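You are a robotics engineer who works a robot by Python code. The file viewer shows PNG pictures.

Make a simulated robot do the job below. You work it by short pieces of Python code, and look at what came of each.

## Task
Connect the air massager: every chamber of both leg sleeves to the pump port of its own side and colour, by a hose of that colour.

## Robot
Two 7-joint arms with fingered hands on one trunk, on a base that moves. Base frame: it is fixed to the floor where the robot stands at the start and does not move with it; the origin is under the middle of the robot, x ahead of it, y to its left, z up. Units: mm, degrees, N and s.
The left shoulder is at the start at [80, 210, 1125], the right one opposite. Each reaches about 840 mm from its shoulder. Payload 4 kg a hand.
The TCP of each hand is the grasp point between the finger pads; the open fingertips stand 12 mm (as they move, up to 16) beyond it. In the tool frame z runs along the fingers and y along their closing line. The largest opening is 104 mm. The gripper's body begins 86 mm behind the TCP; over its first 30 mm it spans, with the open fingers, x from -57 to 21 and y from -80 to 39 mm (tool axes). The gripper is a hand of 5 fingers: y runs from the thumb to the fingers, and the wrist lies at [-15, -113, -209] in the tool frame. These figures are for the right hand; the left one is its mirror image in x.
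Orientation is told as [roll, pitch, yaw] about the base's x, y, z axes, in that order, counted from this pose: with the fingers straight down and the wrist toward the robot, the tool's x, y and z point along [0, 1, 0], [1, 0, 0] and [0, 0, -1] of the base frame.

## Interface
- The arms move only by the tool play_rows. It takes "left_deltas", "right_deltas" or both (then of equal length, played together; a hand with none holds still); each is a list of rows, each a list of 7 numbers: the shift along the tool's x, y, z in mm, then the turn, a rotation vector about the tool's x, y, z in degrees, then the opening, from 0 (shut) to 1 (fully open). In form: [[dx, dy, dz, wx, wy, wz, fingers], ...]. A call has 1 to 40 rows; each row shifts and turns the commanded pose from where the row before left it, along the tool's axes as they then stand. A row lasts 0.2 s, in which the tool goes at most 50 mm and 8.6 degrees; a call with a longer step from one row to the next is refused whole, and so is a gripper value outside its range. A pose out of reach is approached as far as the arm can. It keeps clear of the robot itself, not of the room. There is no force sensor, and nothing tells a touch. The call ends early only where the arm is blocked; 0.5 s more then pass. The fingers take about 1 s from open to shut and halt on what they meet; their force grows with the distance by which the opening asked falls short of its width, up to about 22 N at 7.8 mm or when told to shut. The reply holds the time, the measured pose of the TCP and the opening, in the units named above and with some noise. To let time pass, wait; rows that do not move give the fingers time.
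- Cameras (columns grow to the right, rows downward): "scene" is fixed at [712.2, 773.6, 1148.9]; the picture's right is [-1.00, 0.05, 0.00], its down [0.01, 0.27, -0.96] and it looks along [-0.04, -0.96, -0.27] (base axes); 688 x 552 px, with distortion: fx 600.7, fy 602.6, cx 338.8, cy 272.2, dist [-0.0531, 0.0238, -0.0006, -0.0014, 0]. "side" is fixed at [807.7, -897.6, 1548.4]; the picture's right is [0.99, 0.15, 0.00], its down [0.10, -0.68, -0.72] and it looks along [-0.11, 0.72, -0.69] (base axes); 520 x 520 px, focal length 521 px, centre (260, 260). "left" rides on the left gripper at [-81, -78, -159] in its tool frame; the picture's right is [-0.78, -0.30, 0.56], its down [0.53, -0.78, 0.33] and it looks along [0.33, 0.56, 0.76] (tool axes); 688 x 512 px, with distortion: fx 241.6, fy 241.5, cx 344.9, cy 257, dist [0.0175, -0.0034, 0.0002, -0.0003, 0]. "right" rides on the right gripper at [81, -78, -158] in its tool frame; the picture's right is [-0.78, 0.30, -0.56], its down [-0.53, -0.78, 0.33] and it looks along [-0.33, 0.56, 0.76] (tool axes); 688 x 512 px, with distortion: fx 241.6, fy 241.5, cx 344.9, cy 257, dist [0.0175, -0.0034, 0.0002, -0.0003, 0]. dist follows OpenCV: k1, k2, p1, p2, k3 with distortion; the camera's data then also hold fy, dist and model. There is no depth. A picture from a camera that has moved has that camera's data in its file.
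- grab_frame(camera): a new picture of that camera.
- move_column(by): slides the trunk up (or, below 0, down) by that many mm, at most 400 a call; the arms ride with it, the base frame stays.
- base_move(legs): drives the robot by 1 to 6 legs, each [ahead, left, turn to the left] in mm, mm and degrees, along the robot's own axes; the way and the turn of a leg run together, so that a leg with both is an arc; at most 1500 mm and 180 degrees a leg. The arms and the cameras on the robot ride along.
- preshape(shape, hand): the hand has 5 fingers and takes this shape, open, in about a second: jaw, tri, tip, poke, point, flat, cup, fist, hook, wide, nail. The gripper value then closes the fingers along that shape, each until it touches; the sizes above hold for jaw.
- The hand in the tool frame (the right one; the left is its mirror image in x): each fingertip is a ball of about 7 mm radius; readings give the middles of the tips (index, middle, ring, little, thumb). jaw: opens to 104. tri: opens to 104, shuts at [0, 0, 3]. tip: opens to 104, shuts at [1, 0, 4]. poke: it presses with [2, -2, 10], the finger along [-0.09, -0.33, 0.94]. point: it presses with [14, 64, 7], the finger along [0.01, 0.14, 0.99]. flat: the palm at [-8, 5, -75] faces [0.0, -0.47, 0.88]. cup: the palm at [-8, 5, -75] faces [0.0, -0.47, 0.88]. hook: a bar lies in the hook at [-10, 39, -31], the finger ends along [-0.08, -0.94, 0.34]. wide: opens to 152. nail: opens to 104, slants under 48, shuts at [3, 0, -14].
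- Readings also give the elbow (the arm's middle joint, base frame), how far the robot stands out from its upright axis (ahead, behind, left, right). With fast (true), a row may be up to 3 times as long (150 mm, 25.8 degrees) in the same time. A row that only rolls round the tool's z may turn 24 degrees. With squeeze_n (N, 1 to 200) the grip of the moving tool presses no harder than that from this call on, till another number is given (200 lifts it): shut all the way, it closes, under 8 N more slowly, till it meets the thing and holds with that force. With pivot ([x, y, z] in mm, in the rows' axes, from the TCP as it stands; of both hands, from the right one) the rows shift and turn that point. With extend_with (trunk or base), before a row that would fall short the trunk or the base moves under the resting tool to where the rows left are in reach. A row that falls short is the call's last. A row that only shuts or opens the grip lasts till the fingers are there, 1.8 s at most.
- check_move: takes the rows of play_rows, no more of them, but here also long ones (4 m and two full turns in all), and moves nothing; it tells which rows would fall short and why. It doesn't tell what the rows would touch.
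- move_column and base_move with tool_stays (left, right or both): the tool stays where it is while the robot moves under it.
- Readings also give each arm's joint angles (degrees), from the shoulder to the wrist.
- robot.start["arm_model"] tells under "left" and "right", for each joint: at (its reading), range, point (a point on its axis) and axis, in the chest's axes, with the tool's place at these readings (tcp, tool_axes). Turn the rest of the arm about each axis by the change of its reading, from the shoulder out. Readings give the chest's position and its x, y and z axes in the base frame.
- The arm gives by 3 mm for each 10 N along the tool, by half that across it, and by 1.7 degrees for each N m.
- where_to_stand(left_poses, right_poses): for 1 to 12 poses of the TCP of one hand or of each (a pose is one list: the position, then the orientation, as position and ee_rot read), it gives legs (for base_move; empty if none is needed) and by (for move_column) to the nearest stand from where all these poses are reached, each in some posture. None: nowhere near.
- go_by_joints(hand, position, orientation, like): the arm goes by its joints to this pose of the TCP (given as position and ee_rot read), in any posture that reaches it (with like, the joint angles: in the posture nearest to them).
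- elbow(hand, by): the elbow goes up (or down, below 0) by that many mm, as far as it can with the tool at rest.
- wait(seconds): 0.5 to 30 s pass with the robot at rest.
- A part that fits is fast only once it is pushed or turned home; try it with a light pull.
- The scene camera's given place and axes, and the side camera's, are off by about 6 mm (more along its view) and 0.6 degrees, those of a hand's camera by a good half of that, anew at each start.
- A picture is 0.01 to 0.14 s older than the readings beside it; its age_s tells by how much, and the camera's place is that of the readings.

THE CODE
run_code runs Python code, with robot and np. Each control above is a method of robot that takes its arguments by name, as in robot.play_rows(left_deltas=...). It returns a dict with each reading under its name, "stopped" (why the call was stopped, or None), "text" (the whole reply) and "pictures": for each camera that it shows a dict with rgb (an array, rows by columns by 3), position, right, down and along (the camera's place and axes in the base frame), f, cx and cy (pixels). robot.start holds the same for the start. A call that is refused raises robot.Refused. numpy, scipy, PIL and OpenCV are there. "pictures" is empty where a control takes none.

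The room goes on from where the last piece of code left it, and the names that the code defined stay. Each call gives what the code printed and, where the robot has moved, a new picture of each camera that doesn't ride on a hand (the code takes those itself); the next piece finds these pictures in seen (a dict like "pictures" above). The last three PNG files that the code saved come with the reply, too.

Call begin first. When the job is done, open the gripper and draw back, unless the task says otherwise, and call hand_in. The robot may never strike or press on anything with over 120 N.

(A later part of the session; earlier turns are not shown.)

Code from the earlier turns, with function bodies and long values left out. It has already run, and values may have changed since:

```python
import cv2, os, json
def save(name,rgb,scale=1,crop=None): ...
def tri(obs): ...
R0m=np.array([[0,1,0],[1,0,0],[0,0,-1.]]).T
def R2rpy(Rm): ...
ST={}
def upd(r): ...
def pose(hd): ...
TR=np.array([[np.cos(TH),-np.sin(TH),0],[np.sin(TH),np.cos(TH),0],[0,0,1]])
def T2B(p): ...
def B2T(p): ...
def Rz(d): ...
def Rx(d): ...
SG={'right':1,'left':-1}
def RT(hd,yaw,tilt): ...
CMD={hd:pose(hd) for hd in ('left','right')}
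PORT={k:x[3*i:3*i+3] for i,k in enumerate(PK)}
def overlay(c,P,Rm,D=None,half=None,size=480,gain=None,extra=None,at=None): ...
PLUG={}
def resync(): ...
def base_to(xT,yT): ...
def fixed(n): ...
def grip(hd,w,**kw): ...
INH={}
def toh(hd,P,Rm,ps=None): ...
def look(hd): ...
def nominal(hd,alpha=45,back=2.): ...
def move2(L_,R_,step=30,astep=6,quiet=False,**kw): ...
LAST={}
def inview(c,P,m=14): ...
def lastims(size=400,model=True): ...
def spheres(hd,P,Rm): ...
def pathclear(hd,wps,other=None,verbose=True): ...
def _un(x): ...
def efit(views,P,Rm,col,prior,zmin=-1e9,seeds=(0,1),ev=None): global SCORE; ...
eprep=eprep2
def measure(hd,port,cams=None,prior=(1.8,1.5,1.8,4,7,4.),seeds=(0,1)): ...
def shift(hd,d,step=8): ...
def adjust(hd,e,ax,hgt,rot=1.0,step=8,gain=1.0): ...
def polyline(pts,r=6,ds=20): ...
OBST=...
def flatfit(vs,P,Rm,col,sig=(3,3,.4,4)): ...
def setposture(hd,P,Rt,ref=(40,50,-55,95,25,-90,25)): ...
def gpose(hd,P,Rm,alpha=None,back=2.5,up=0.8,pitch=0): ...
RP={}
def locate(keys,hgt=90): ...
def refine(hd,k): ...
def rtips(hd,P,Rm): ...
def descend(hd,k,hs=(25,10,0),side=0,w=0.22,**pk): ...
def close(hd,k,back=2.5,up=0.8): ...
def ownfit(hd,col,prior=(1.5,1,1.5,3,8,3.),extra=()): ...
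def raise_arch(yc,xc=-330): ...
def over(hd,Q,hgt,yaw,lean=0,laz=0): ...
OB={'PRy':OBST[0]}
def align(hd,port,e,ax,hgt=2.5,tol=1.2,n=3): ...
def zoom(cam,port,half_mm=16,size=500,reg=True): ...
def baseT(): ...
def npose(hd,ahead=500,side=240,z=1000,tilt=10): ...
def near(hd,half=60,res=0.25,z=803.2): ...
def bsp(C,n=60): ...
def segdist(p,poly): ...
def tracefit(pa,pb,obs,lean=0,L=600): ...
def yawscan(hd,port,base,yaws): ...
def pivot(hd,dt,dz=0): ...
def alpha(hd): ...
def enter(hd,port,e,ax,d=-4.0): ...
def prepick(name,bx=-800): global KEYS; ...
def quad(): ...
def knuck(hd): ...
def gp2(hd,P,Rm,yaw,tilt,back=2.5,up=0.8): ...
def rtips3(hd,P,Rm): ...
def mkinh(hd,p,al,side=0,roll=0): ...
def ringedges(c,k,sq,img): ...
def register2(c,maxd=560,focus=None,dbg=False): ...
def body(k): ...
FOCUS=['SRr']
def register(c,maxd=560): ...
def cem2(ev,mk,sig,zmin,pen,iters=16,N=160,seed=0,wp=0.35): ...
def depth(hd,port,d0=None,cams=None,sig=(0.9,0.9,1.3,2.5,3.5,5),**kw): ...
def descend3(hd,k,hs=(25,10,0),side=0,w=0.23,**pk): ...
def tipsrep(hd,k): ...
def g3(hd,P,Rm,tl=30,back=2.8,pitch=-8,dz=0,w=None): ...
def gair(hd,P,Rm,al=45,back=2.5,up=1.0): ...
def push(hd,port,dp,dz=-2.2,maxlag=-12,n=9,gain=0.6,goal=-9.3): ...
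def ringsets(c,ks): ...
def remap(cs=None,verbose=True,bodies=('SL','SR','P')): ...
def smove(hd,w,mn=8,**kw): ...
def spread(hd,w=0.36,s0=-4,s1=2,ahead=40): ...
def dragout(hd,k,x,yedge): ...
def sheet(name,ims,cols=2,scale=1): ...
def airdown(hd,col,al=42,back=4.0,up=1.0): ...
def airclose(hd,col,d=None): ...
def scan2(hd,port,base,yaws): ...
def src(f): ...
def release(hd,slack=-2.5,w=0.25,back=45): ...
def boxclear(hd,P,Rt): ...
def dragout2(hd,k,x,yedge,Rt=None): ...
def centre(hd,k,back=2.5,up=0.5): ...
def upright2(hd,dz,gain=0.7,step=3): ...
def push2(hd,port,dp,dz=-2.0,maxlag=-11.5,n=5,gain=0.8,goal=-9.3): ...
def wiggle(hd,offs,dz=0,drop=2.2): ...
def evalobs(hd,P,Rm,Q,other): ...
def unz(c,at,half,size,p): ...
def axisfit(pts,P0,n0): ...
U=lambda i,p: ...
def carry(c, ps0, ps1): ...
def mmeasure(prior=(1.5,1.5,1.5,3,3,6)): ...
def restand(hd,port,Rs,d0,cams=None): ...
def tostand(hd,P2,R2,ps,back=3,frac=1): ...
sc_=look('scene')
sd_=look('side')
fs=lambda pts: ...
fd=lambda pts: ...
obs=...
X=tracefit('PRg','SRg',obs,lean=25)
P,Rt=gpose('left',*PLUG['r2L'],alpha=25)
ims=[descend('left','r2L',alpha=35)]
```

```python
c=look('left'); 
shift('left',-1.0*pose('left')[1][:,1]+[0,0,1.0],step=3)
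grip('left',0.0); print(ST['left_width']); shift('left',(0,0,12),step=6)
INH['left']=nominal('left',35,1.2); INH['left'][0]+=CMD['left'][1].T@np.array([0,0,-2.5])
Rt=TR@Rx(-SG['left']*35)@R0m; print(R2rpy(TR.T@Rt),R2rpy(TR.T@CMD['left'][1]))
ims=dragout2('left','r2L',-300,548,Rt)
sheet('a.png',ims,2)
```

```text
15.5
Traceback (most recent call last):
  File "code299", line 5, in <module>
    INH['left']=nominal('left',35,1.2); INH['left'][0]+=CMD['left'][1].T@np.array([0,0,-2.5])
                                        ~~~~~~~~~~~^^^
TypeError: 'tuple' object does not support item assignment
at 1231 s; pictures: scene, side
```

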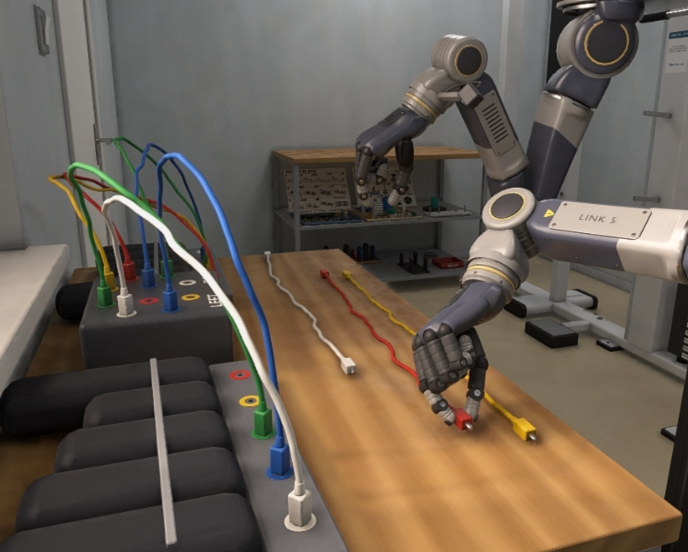

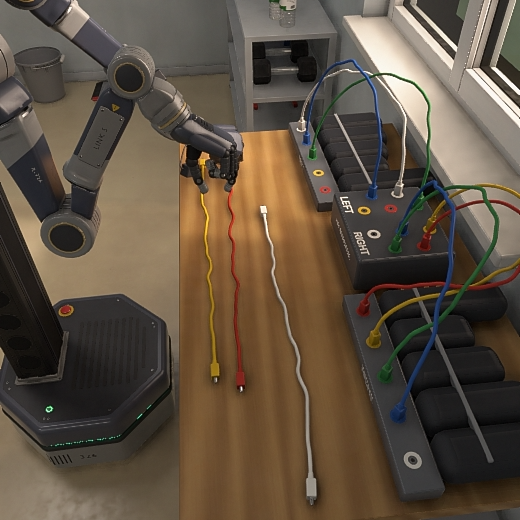

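```python
a,b=nominal('left',35,1.2); INH['left']=(a+CMD['left'][1].T@np.array([0,0,-2.5]),b)
Rt=TR@Rx(-SG['left']*35)@R0m; print(R2rpy(TR.T@Rt),R2rpy(TR.T@CMD['left'][1]))
pathclear('left',[(T2B((-300,548,825)),Rt),(T2B((-300,548,882)),RT('left',0,-12))])
ims=dragout2('left','r2L',-300,548,Rt)
sheet('a.png',ims,2)
```

```text
[35.  0.  0.] [35.    0.   -2.68]
 clearance (4, 0, array([-311.,  365.,  823.])) joint margin 20 q2min 38 q end [ 81.  50. -87.  96.  54. -58.  13.]
[-299.01  550.74  799.9 ] [-0.04  1.   -0.09] [1.   0.04 0.  ] 14.827767532154976
at 1243 s; pictures: scene, side, a.png
```

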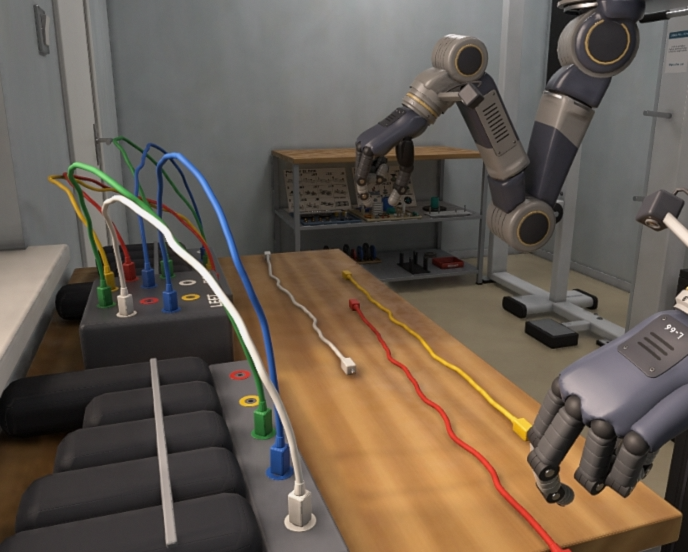

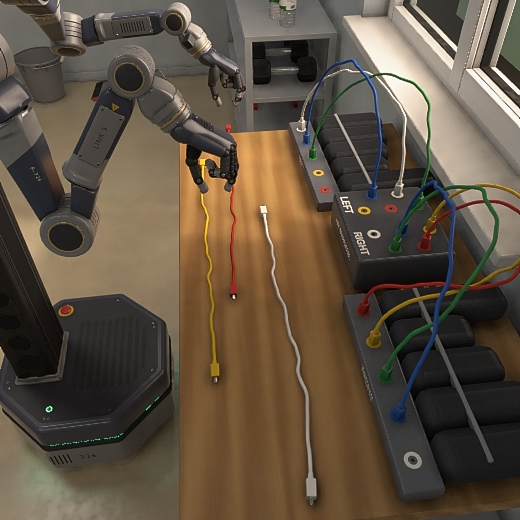

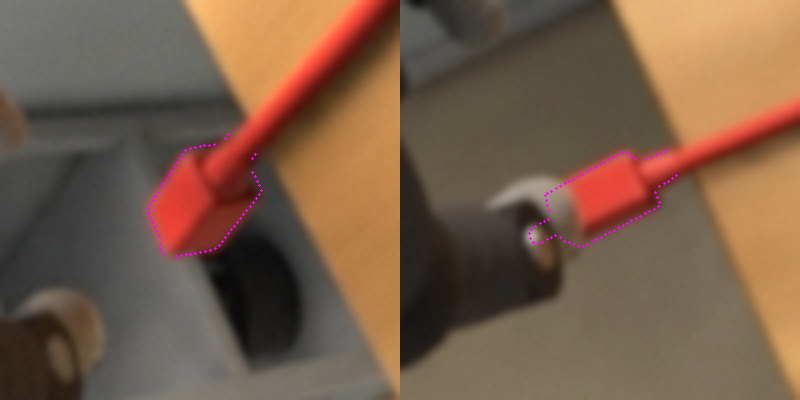

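```python
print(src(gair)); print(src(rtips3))
ims=airdown('left','r',al=38,back=3.0,up=0.5)
cs=[look('scene'),look('side')]
P0=tri([(cs[0],(354,305)),(cs[1],(234,290))]); P0=P0[0] if isinstance(P0,tuple) else P0
print(B2T(P0)); P0=np.r_[P0[:2],807.]
P,Rm=flatfit(cs,P0,PLUG['r2R'][1],'r',sig=(4,4,.3,4)); PLUG['r2R']=(P,Rm); print(B2T(P),Rm[:,2]@TR,LAST['score'])
ims+=[overlay(c,P,Rm,size=400) for c in cs]
sheet('a.png',ims,3)
```

```text
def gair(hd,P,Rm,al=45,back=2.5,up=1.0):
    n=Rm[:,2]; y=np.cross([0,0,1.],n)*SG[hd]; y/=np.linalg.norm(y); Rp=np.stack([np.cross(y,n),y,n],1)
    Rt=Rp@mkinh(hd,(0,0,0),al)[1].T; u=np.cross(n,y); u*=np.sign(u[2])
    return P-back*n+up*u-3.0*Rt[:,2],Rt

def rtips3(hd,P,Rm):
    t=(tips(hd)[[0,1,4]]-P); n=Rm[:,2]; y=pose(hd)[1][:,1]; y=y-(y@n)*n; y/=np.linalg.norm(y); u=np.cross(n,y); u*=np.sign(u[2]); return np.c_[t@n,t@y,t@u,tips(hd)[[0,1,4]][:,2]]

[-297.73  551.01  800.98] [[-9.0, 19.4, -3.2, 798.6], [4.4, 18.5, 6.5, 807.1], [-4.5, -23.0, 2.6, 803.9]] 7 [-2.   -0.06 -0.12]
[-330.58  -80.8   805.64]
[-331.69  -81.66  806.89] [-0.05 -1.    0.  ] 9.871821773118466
at 1247 s; pictures: scene, side, a.png
```

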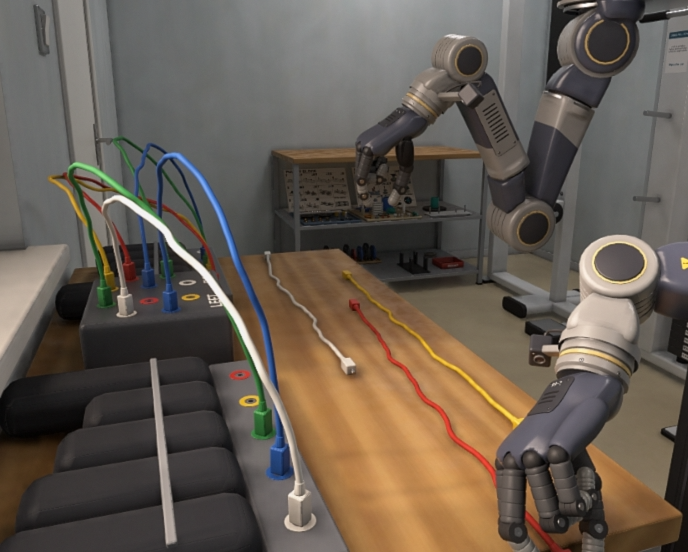

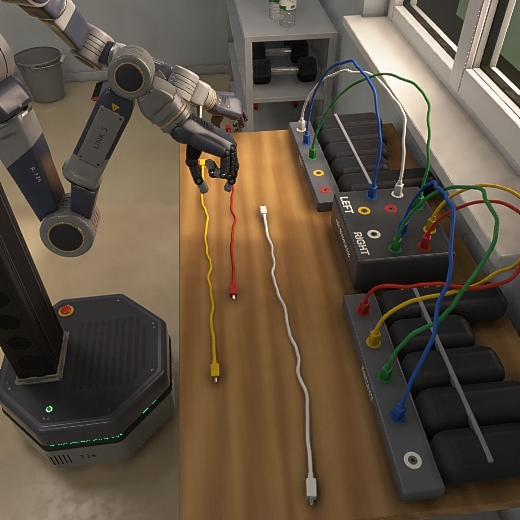

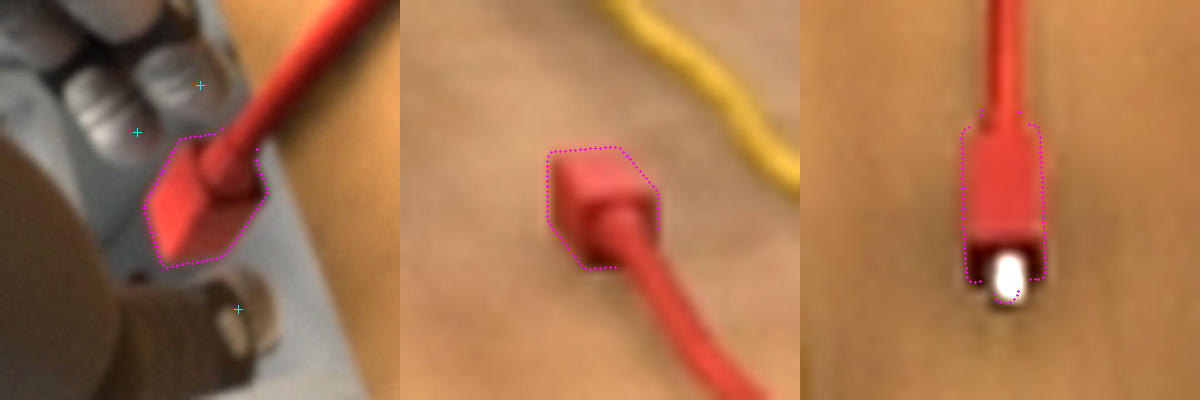

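```python
shift('left',1.5*pose('left')[1][:,1]+[0,0,-1.2],step=3)
c=look('left'); P1,R1=efit([c],*RP['left'],'r',(1.2,1.2,0.8,1,1,2),seeds=(0,)); print(rtips3('left',P1,R1).round(1).tolist())
inh0=toh('left',P1,R1)
grip('left',0.0); shift('left',(0,0,22),step=8); print(ST['left_fingertips'],inh0[0])
INH['left']=mkinh('left',(2.2,0,5.5),39)
ims=ownfit('left','r',prior=(2,1.5,2,4,6,8.))
P,Rt=gpose('right',*PLUG['r2R'],alpha=25); pathclear('right',[(P+[0,0,90],Rt)])
ims+=locate({'right':'r2R'}); ims.append(near('right'))
sheet('a.png',[cv2.resize(i,(440,440)) for i in ims],3)
```

```text
[[-8.4, 21.7, -5.2, 796.5], [5.0, 20.9, 4.6, 805.0], [-3.8, -20.7, 0.6, 801.8]]
[[-8.9, 10.4, 3.6], [9.9, 12.0, 2.7], [24.6, -5.1, -64.9], [37.2, -4.8, -69.6], [-0.4, -10.3, 2.2]] [ 2.24 -1.01  4.95]
left inh [2.9 1.1 4.4] al 40 side -2 lean [  4. -82.] sc 4 w 8.9
 clearance (82, 0, array([-331.,  -78.,  901.])) joint margin 12 q2min 6 q end [ 31.   6. -26. 113. -18. -80. -11.]
r2R [-331.1  -80.7  806.9] moved [ 0.5  1.  -0. ] dir -92.9 sc 3
at 1252 s; pictures: scene, side, a.png
```

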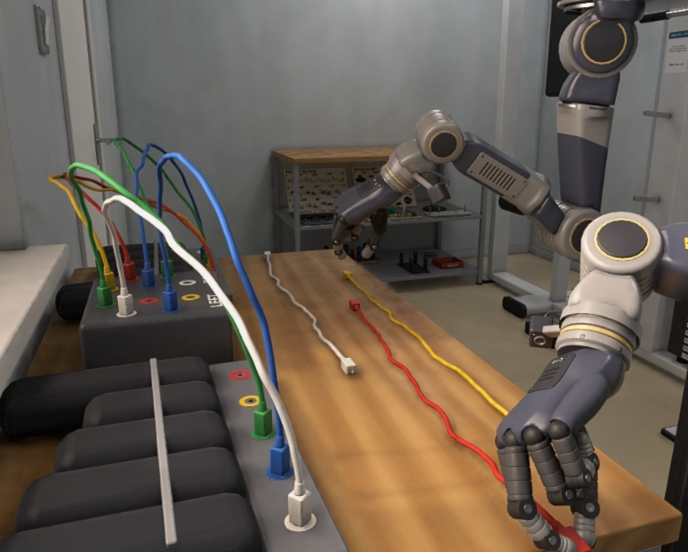

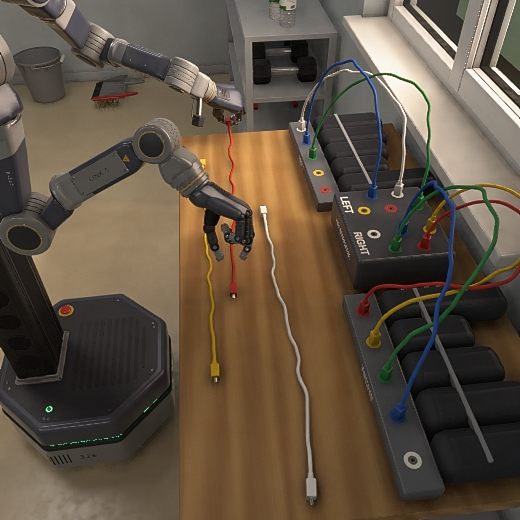

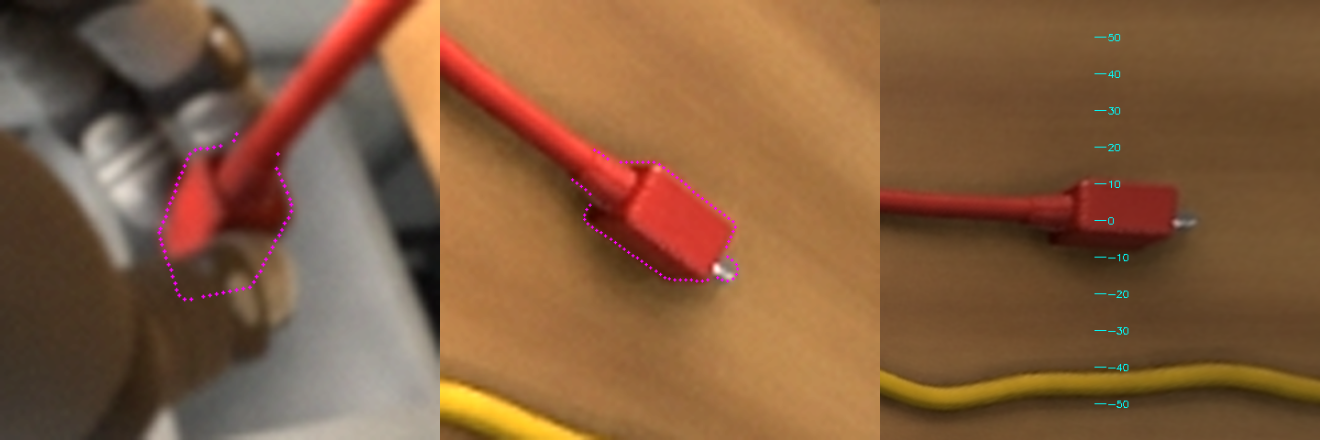

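```python
ims=[descend('right','r2R')]
ims.append(centre('right','r2R'))
sheet('a.png',ims,2)
```

```text
r2R tips (along,side,up) [[-1.9, 19.6, 0.1], [-1.9, -17.8, 1.4]] sc 2 q [ 22.  -2. -32.  92. -57. -64.  10.]
r2R tips [[-1.1, 19.4, 0.0], [-2.1, -18.5, 0.3]] sc 1 [-1.   3.9 -2.2]
at 1256 s; pictures: scene, side, a.png
```

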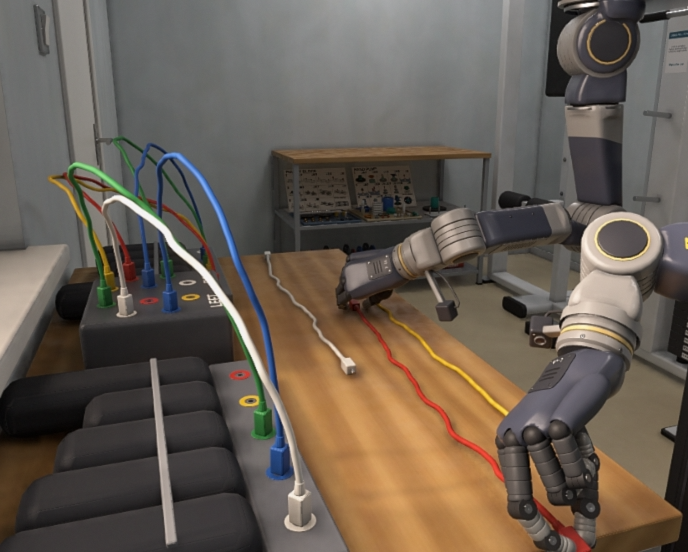

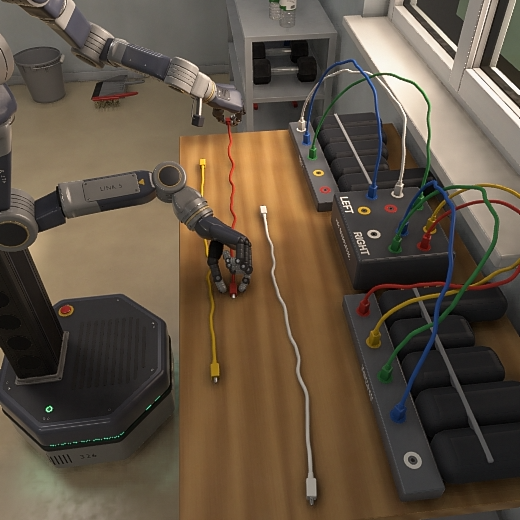

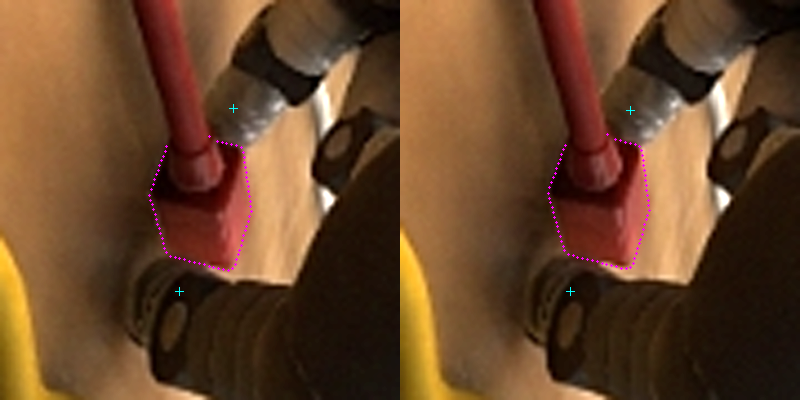

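```python
close('right','r2R',up=0.3)
raise_arch(228,xc=-330)
ims=ownfit('left','r')+ownfit('right','r')
sheet('a.png',ims,2)
```

```text
r2R w 5.7 [0.7, 11.1, 5.1] [0.6, -13.3, 3.0]
left T [-328.13  433.14 1039.8 ] rpy [-40.   -0.1  34.5] w 9.4 q [ 71.  31. -60. 124.  45. -82.  48.] elb [-685.  584.  975.]
  err [-1.78 -0.61  0.2 ] [-0.06  0.08  0.2 ]
right T [-329.68   22.5  1042.6 ] rpy [40.   0.  -5.2] w 4.5 q [ 29.  17.  -3. 126.  35. -98.  29.] elb [-643.  -11.  942.]
  err [-0.43  0.41 -2.6 ] [ 0.   0.  -0.1]
left inh [1.6 1.2 5. ] al 37 side -1 lean [  6. -11.] sc -3 w 9.4
right inh [-1.5 -1.1  6.1] al 52 side -0 lean [-0. -2.] sc 4 w 4.5
at 1265 s; pictures: scene, side, a.png
```

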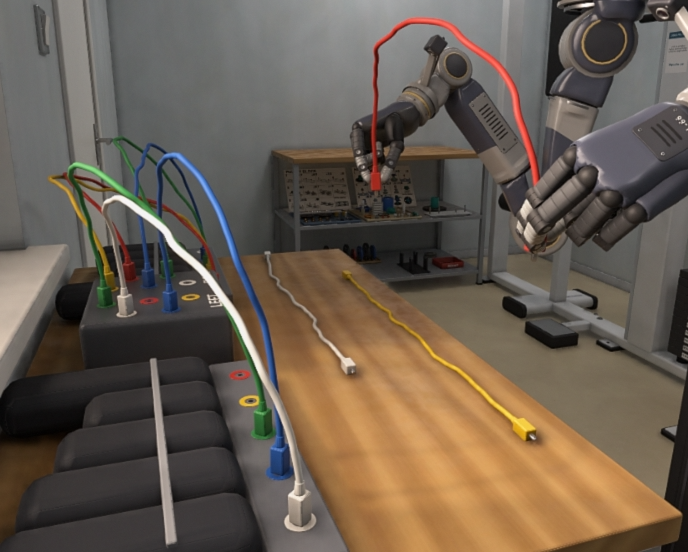

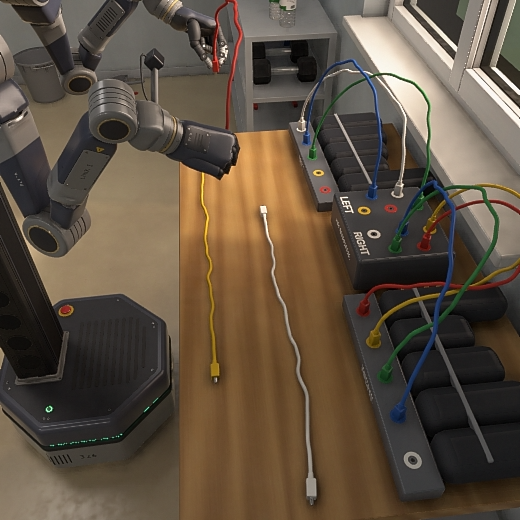

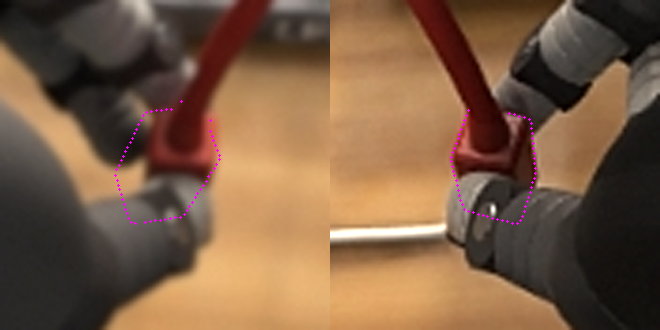

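```python
print(ST['left_fingertips'])
vs=[c for c in (look(n) for n in ('left','right','side','scene')) if inview(c,pose('left')[0])]
print([c['hand'] for c in vs])
res=[]; ev=None; ps=pose('left')
for al in (38,46,54,62):
    a,b=mkinh('left',(0.5,0.5,5),al); P0,R0=ps[0]+ps[1]@a,ps[1]@b
    ev=ev or [eprep(c,P0,'r') for c in vs]
    P2,R2=efit(vs,P0,R0,'r',(2,1.5,2,4,5,6),seeds=(0,),ev=ev); a,b=toh('left',P2,R2); res.append((LAST['score'],P2,R2)); print(al,'%.1f'%LAST['score'],a.round(1),np.degrees(np.arctan2(b[2,2],b[0,2])).round(),SG)
res.sort(key=lambda a:-a[0])
sheet('a.png',[overlay(c,res[0][1],res[0][2],size=400) for c in vs]+[overlay(c,None,None,at=res[0][1],size=400) for c in vs],len(vs))
```

```text
[[-7.4, 10.5, 3.5], [8.8, 11.3, 4.0], [24.7, -4.1, -66.1], [37.2, -4.8, -69.6], [0.2, -11.2, 1.6]]
['left', 'side', 'scene']
38 -3.5 [-1.   0.7  4.6] 50.0 {'right': 1, 'left': -1}
46 -1.9 [-1.   0.7  4.6] 50.0 {'right': 1, 'left': -1}
54 1.0 [-6.1  1.9 -0.3] 54.0 {'right': 1, 'left': -1}
62 0.0 [-5.8  1.1 -0.3] 56.0 {'right': 1, 'left': -1}
at 1265 s; pictures: a.png
```

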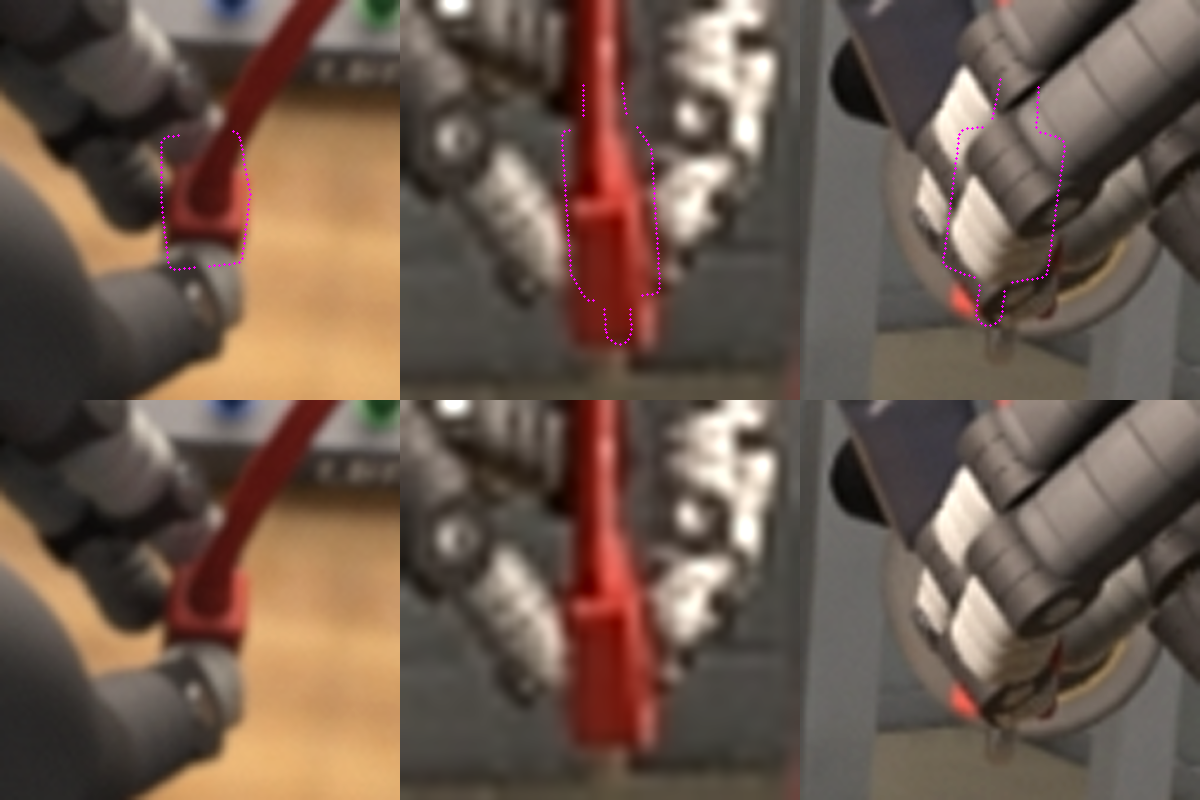

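```python
INH['left']=mkinh('left',(1.5,0.5,7),54); INH['right']=mkinh('right',(-1.2,-0.5,5.5),50)
xyh=ST['robot x, y, heading']; d=T2B((-742,165,0))-np.array([xyh[0],xyh[1],0]); d=Rz(-xyh[2])@d
hd0=np.degrees(np.arctan2(TR[1,0],TR[0,0])); print(hd0,xyh)
upd(robot.base_move(legs=[[float(d[0]),float(d[1]),float(hd0-xyh[2])]])); resync(); print(baseT(),ST['robot x, y, heading'])
remap()
R1=over('right',T2B((-95,10,950)),0,-52,2,180); L1=over('left',T2B((-240,370,930)),0,20,4,-30)
R2=over('right',PORT['PLr'],20,-55); L2=over('left',T2B((-230,345,890)),0,15,4,-30)
pathclear('right',[R1,R2],other=L2); pathclear('left',[L1,L2],other=R2)
C,r=spheres('right',*over('right',PORT['PLr'],-10,-55)); print(B2T(C).round().tolist())
for k in ('PLb','PRb','PLw','PLg'): print(k,(np.linalg.norm(C[:,None]-T2B(OB[k][0])[None],axis=2)-r[:,None]-OB[k][1][None]).min(1).round())
```

```text
14.7 [130.9, -31.7, 16.5]
[-739.54  167.75    0.  ] [193.1, -78.4, 14.6]
SL 8 shift [0.1 0. ] turn -0.00 rad 0.05; SR 5 shift [ 0.6 -0. ] turn -0.21 rad 0.13; P 17 shift [-0.1  0.1] turn 0.01 rad -0.02; 
 clearance (11, 4, array([  3.,  34., 934.])) joint margin 23 q2min 17 q end [ -3.  46. -15.  55. -18. -55.  91.]
 clearance (81, 3, array([-229.,  347.,  920.])) joint margin 27 q2min 26 q end [ 66.  26. -68. 104.  36. -67.  37.]
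[[13.0, 19.0, 904.0], [-7.0, 49.0, 904.0], [-36.0, 50.0, 930.0], [5.0, -4.0, 932.0], [-17.0, -11.0, 923.0], [-44.0, -17.0, 919.0], [-64.0, 46.0, 961.0], [-27.0, -13.0, 965.0], [-57.0, -26.0, 944.0], [-70.0, 1.0, 974.0], [-109.0, 23.0, 997.0], [-136.0, 32.0, 1018.0], [-181.0, 43.0, 1054.0], [-79.0, 77.0, 1083.0], [-110.0, 63.0, 1064.0]]
PLb [ 50.  14.  11.  65.  61.  69.  28.  67.  81.  47.  60.  79. 111.  46.  82.]
PRb [ 39.  68.  77.  13.   7.  24.  86.  17.  33.  42.  90. 120. 163. 156. 164.]
PLw [ 45.  31.  55.  68.  76.  95.  80.  89. 112.  88. 114. 137. 173. 112. 146.]
PLg [ 30.  49.  76.  46.  62.  87.  98.  74. 103.  89. 125. 151. 189. 121. 159.]
at 1268 s; pictures: scene, side
```

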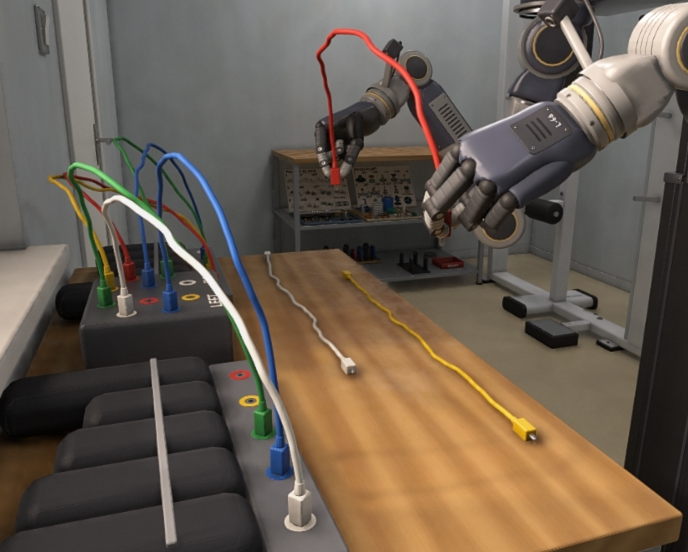

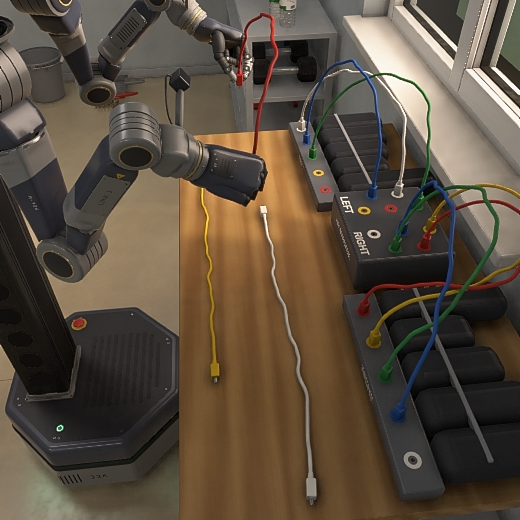

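```python
move2(L1,R1,step=20,astep=4,quiet=True)
ims=ownfit('right','r')
R2=over('right',PORT['PLr'],20,-55)
move2(L2,R2,step=15,astep=4,quiet=True)
FOCUS[0]='PLr'
e,ax=measure('right','PLr',('right','left','scene','side'))
sheet('a.png',lastims(330)+lastims(330,False),4)
sheet('b.png',[c['rgb'] for c in LAST['views'][:2]],2)
```

```text
right inh [-2.3 -1.   5.7] al 50 side -1 lean [-2. -0.] sc 4 w 6.7
PLr tip [-1.7  0.7 19.6] lean [ 5.2 -0.5] | inh [-3.3 -1.   7.4] al 45 sc 10 sp 0.5 w 6.7 lag [0.2 0.9 0.7]
at 1275 s; pictures: scene, side, a.png, b.png
```

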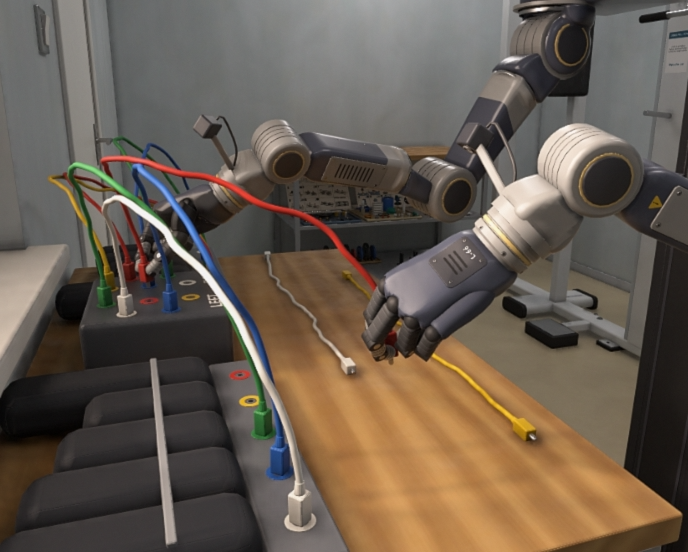

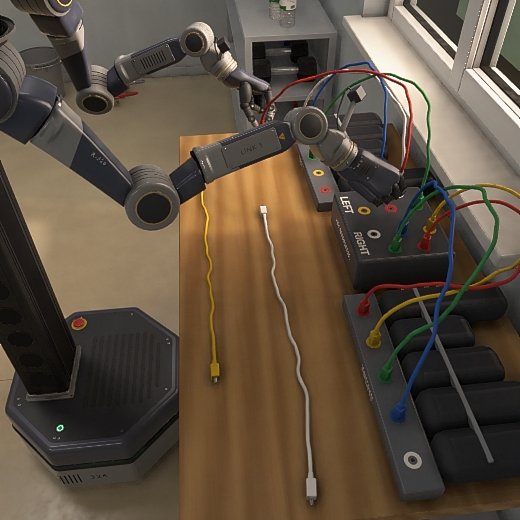

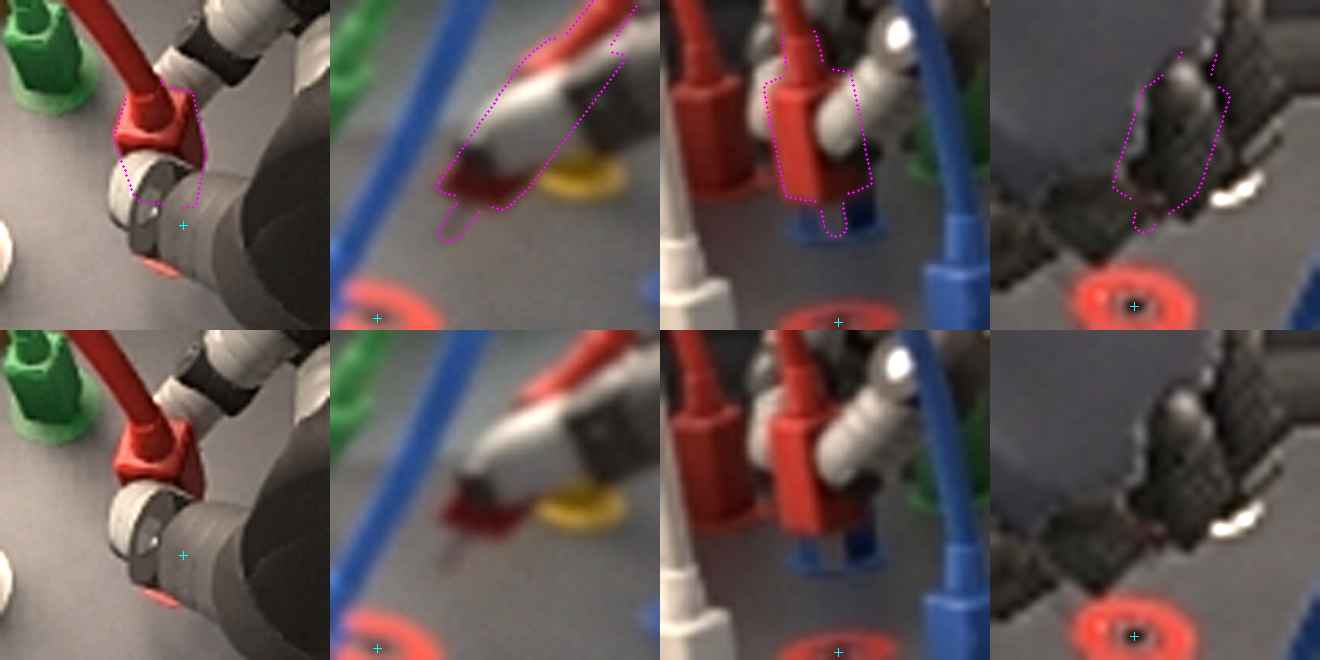

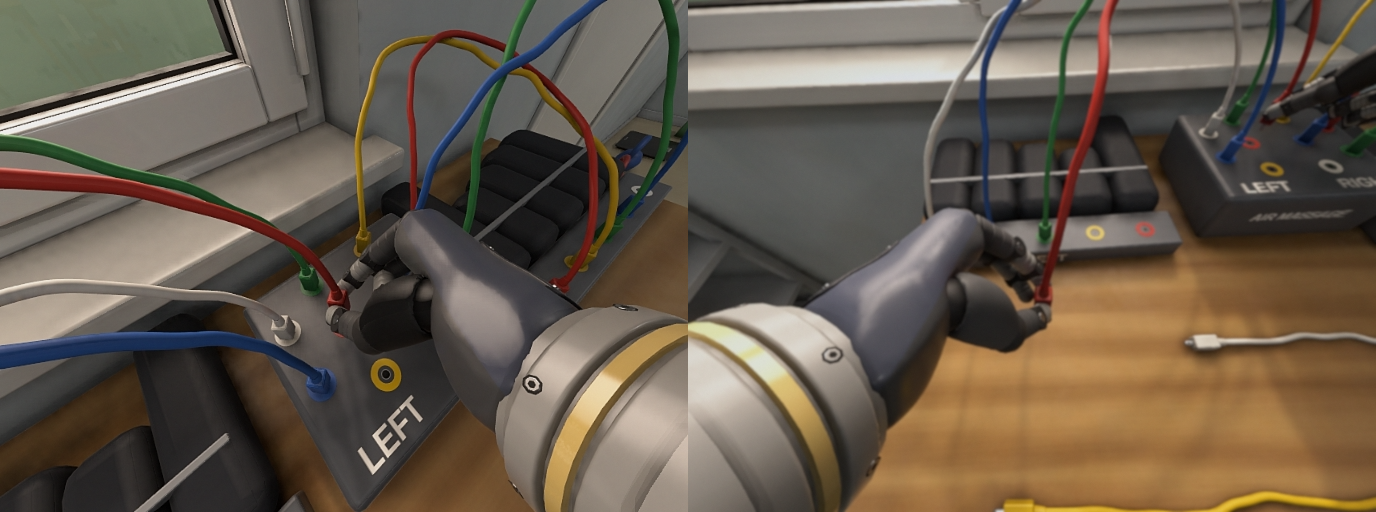

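```python
LAST['cams']=('right','left','scene')
adjust('right',e,ax,5,rot=0.8)
e,ax=measure('right','PLr')
e,ax=align('right','PLr',e,ax,hgt=2.5,n=2); print(knuck('right'))
sheet('a.png',lastims(400)+lastims(400,False),3)
```

```text
PLr tip [ 1.  -2.1  4.1] lean [-0.4  1.4] | inh [-2.6 -0.4  8. ] al 46 sc 20 sp 0.4 w 6.7 lag [0.8 2.2 1.6]
PLr tip [-0.3  0.3  3.6] lean [-0.1  0.2] | inh [-1.6 -0.9  8. ] al 46 sc 21 sp 0.0 w 6.7 lag [0.2 1.7 0.6]
(np.float64(21.0), 5)
at 1277 s; pictures: scene, side, a.png
```

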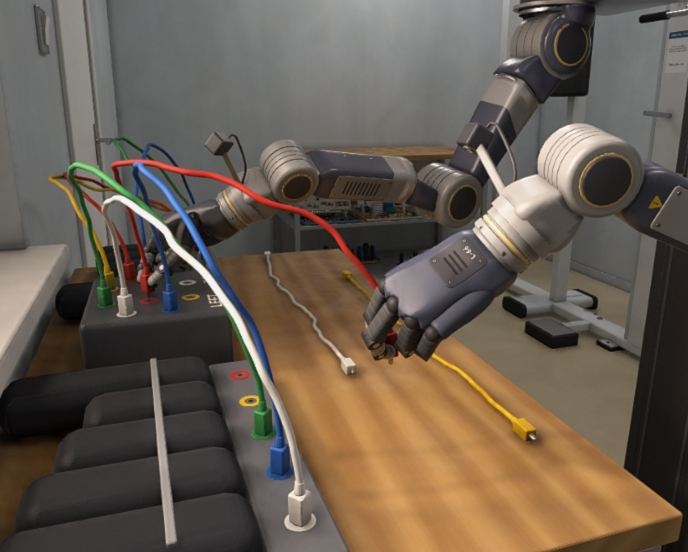

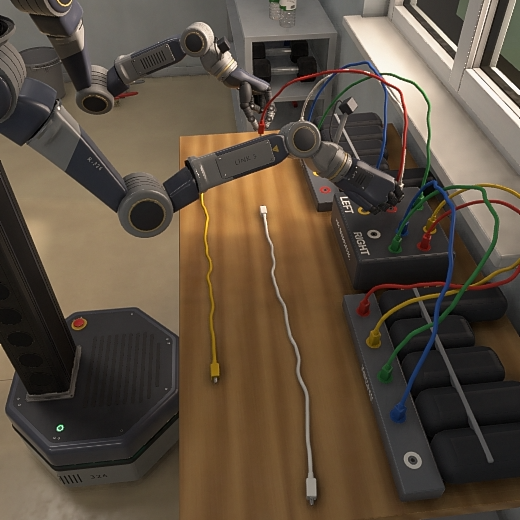

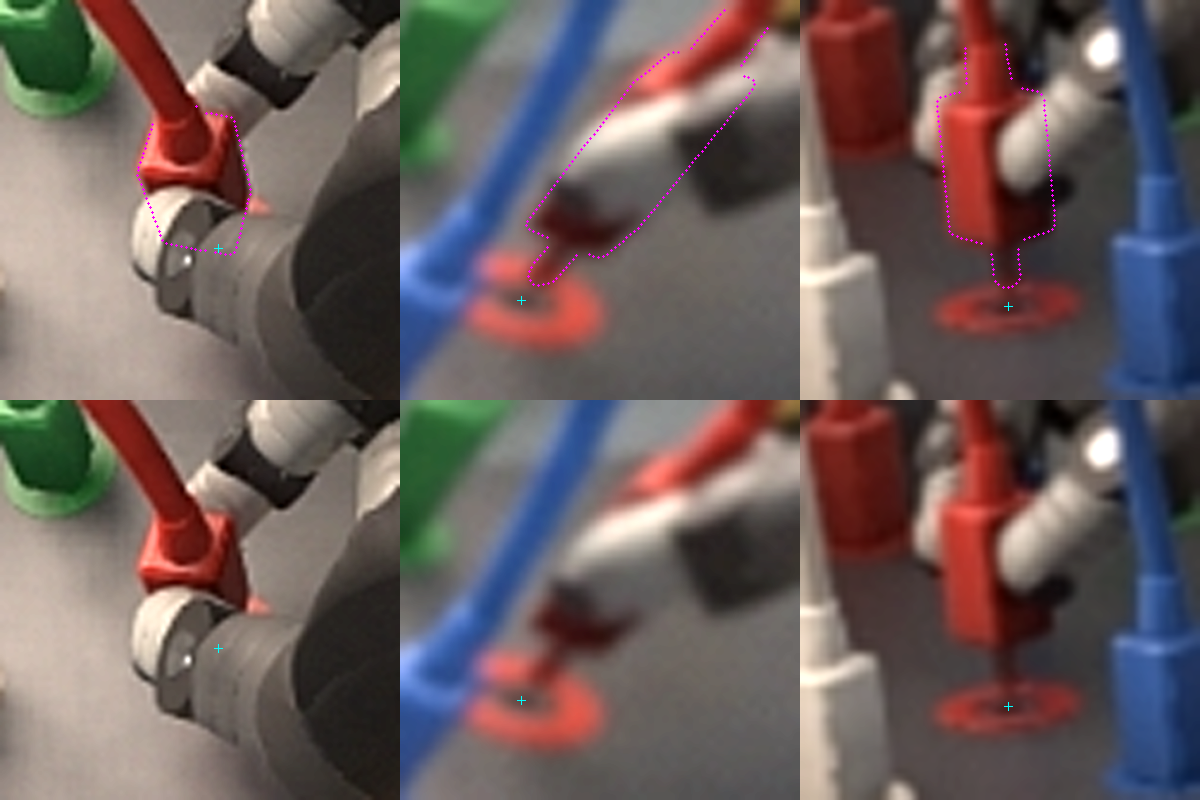

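```python
dp=enter('right','PLr',e,ax,d=-4.5)
if dp<-2: dp=push2('right','PLr',dp,n=6,maxlag=-9)
sheet('a.png',lastims(400)+lastims(400,False),3)
```

```text
PLr depth -2.0 lean [ 1.3 -1.4] off [0.1 0. ] sc 15 cmd z 910.2 lag [ 0.6  2.3 -1. ] inh [-2.3  0.1  6.2] al 46 knuck 14.5
at 1279 s; pictures: scene, side, a.png
```

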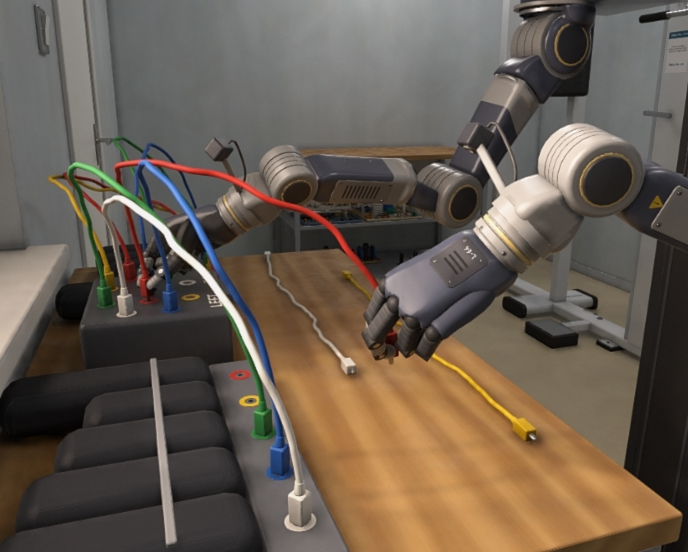

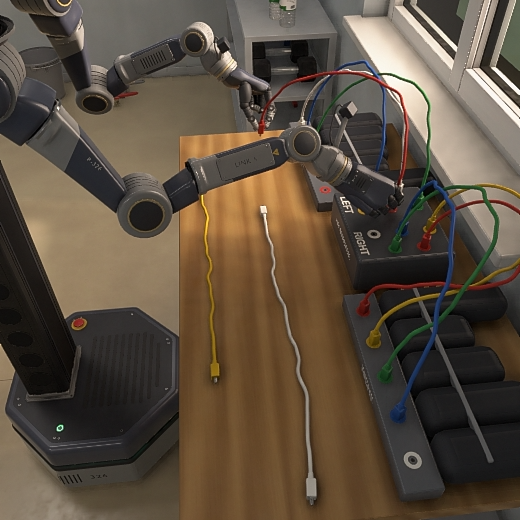

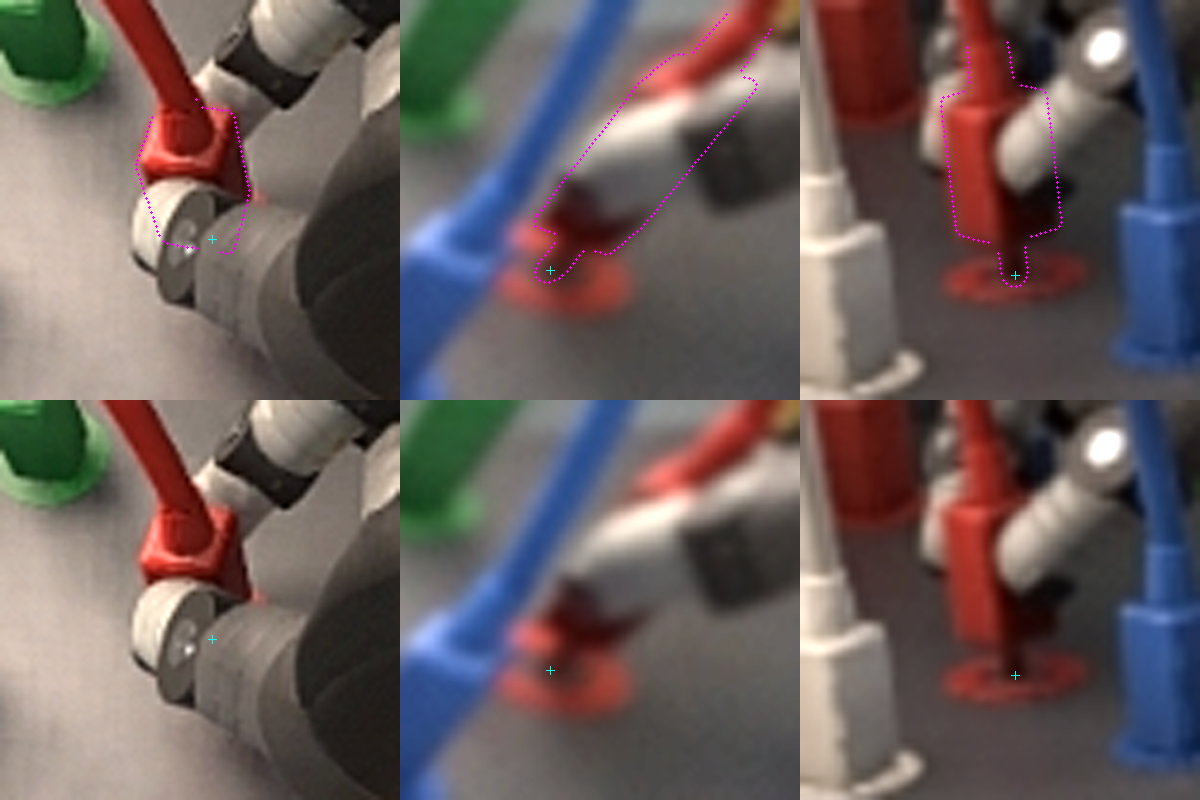

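```python
dp=push2('right','PLr',dp,n=6,maxlag=-9)
sheet('a.png',lastims(400)+lastims(400,False),3)
```

```text
PLr depth -2.8 lean [-0.4 -1.5] off [-0.2  0.3] sc 15 cmd z 908.2 lag [ 2.   2.3 -2.1] inh [-1.4  1.7  7.3] al 47 knuck 13.5
PLr depth -3.4 lean [ 0.1 -0.3] off [0.1 0.1] sc 14 cmd z 906.1 lag [ 0.1  3.2 -3.6] inh [-2.  -0.5  6.4] al 46 knuck 13.4
PLr depth -4.0 lean [ 0.3 -0. ] off [-0.2  0. ] sc 14 cmd z 904.1 lag [ 0.3  3.1 -4.9] inh [-2.3 -1.2  6.5] al 45 knuck 12.5
PLr depth -4.3 lean [0.2 1.5] off [-0.3  0.1] sc 13 cmd z 902.2 lag [ 0.6  2.3 -5.7] inh [-1.2  0.2  5.8] al 45 knuck 11.4
PLr depth -4.8 lean [-0.1  0.2] off [-0.2 -0. ] sc 12 cmd z 900.2 lag [ 0.8  2.3 -7.2] inh [-1.2 -0.2  6.5] al 45 knuck 10.3
PLr depth -5.7 lean [-0.4  1.1] off [-0.3  0.3] sc 12 cmd z 899.0 lag [ 0.5  1.4 -7.1] inh [-0.9  0.1  4.7] al 45 knuck 9.1
at 1292 s; pictures: scene, side, a.png
```

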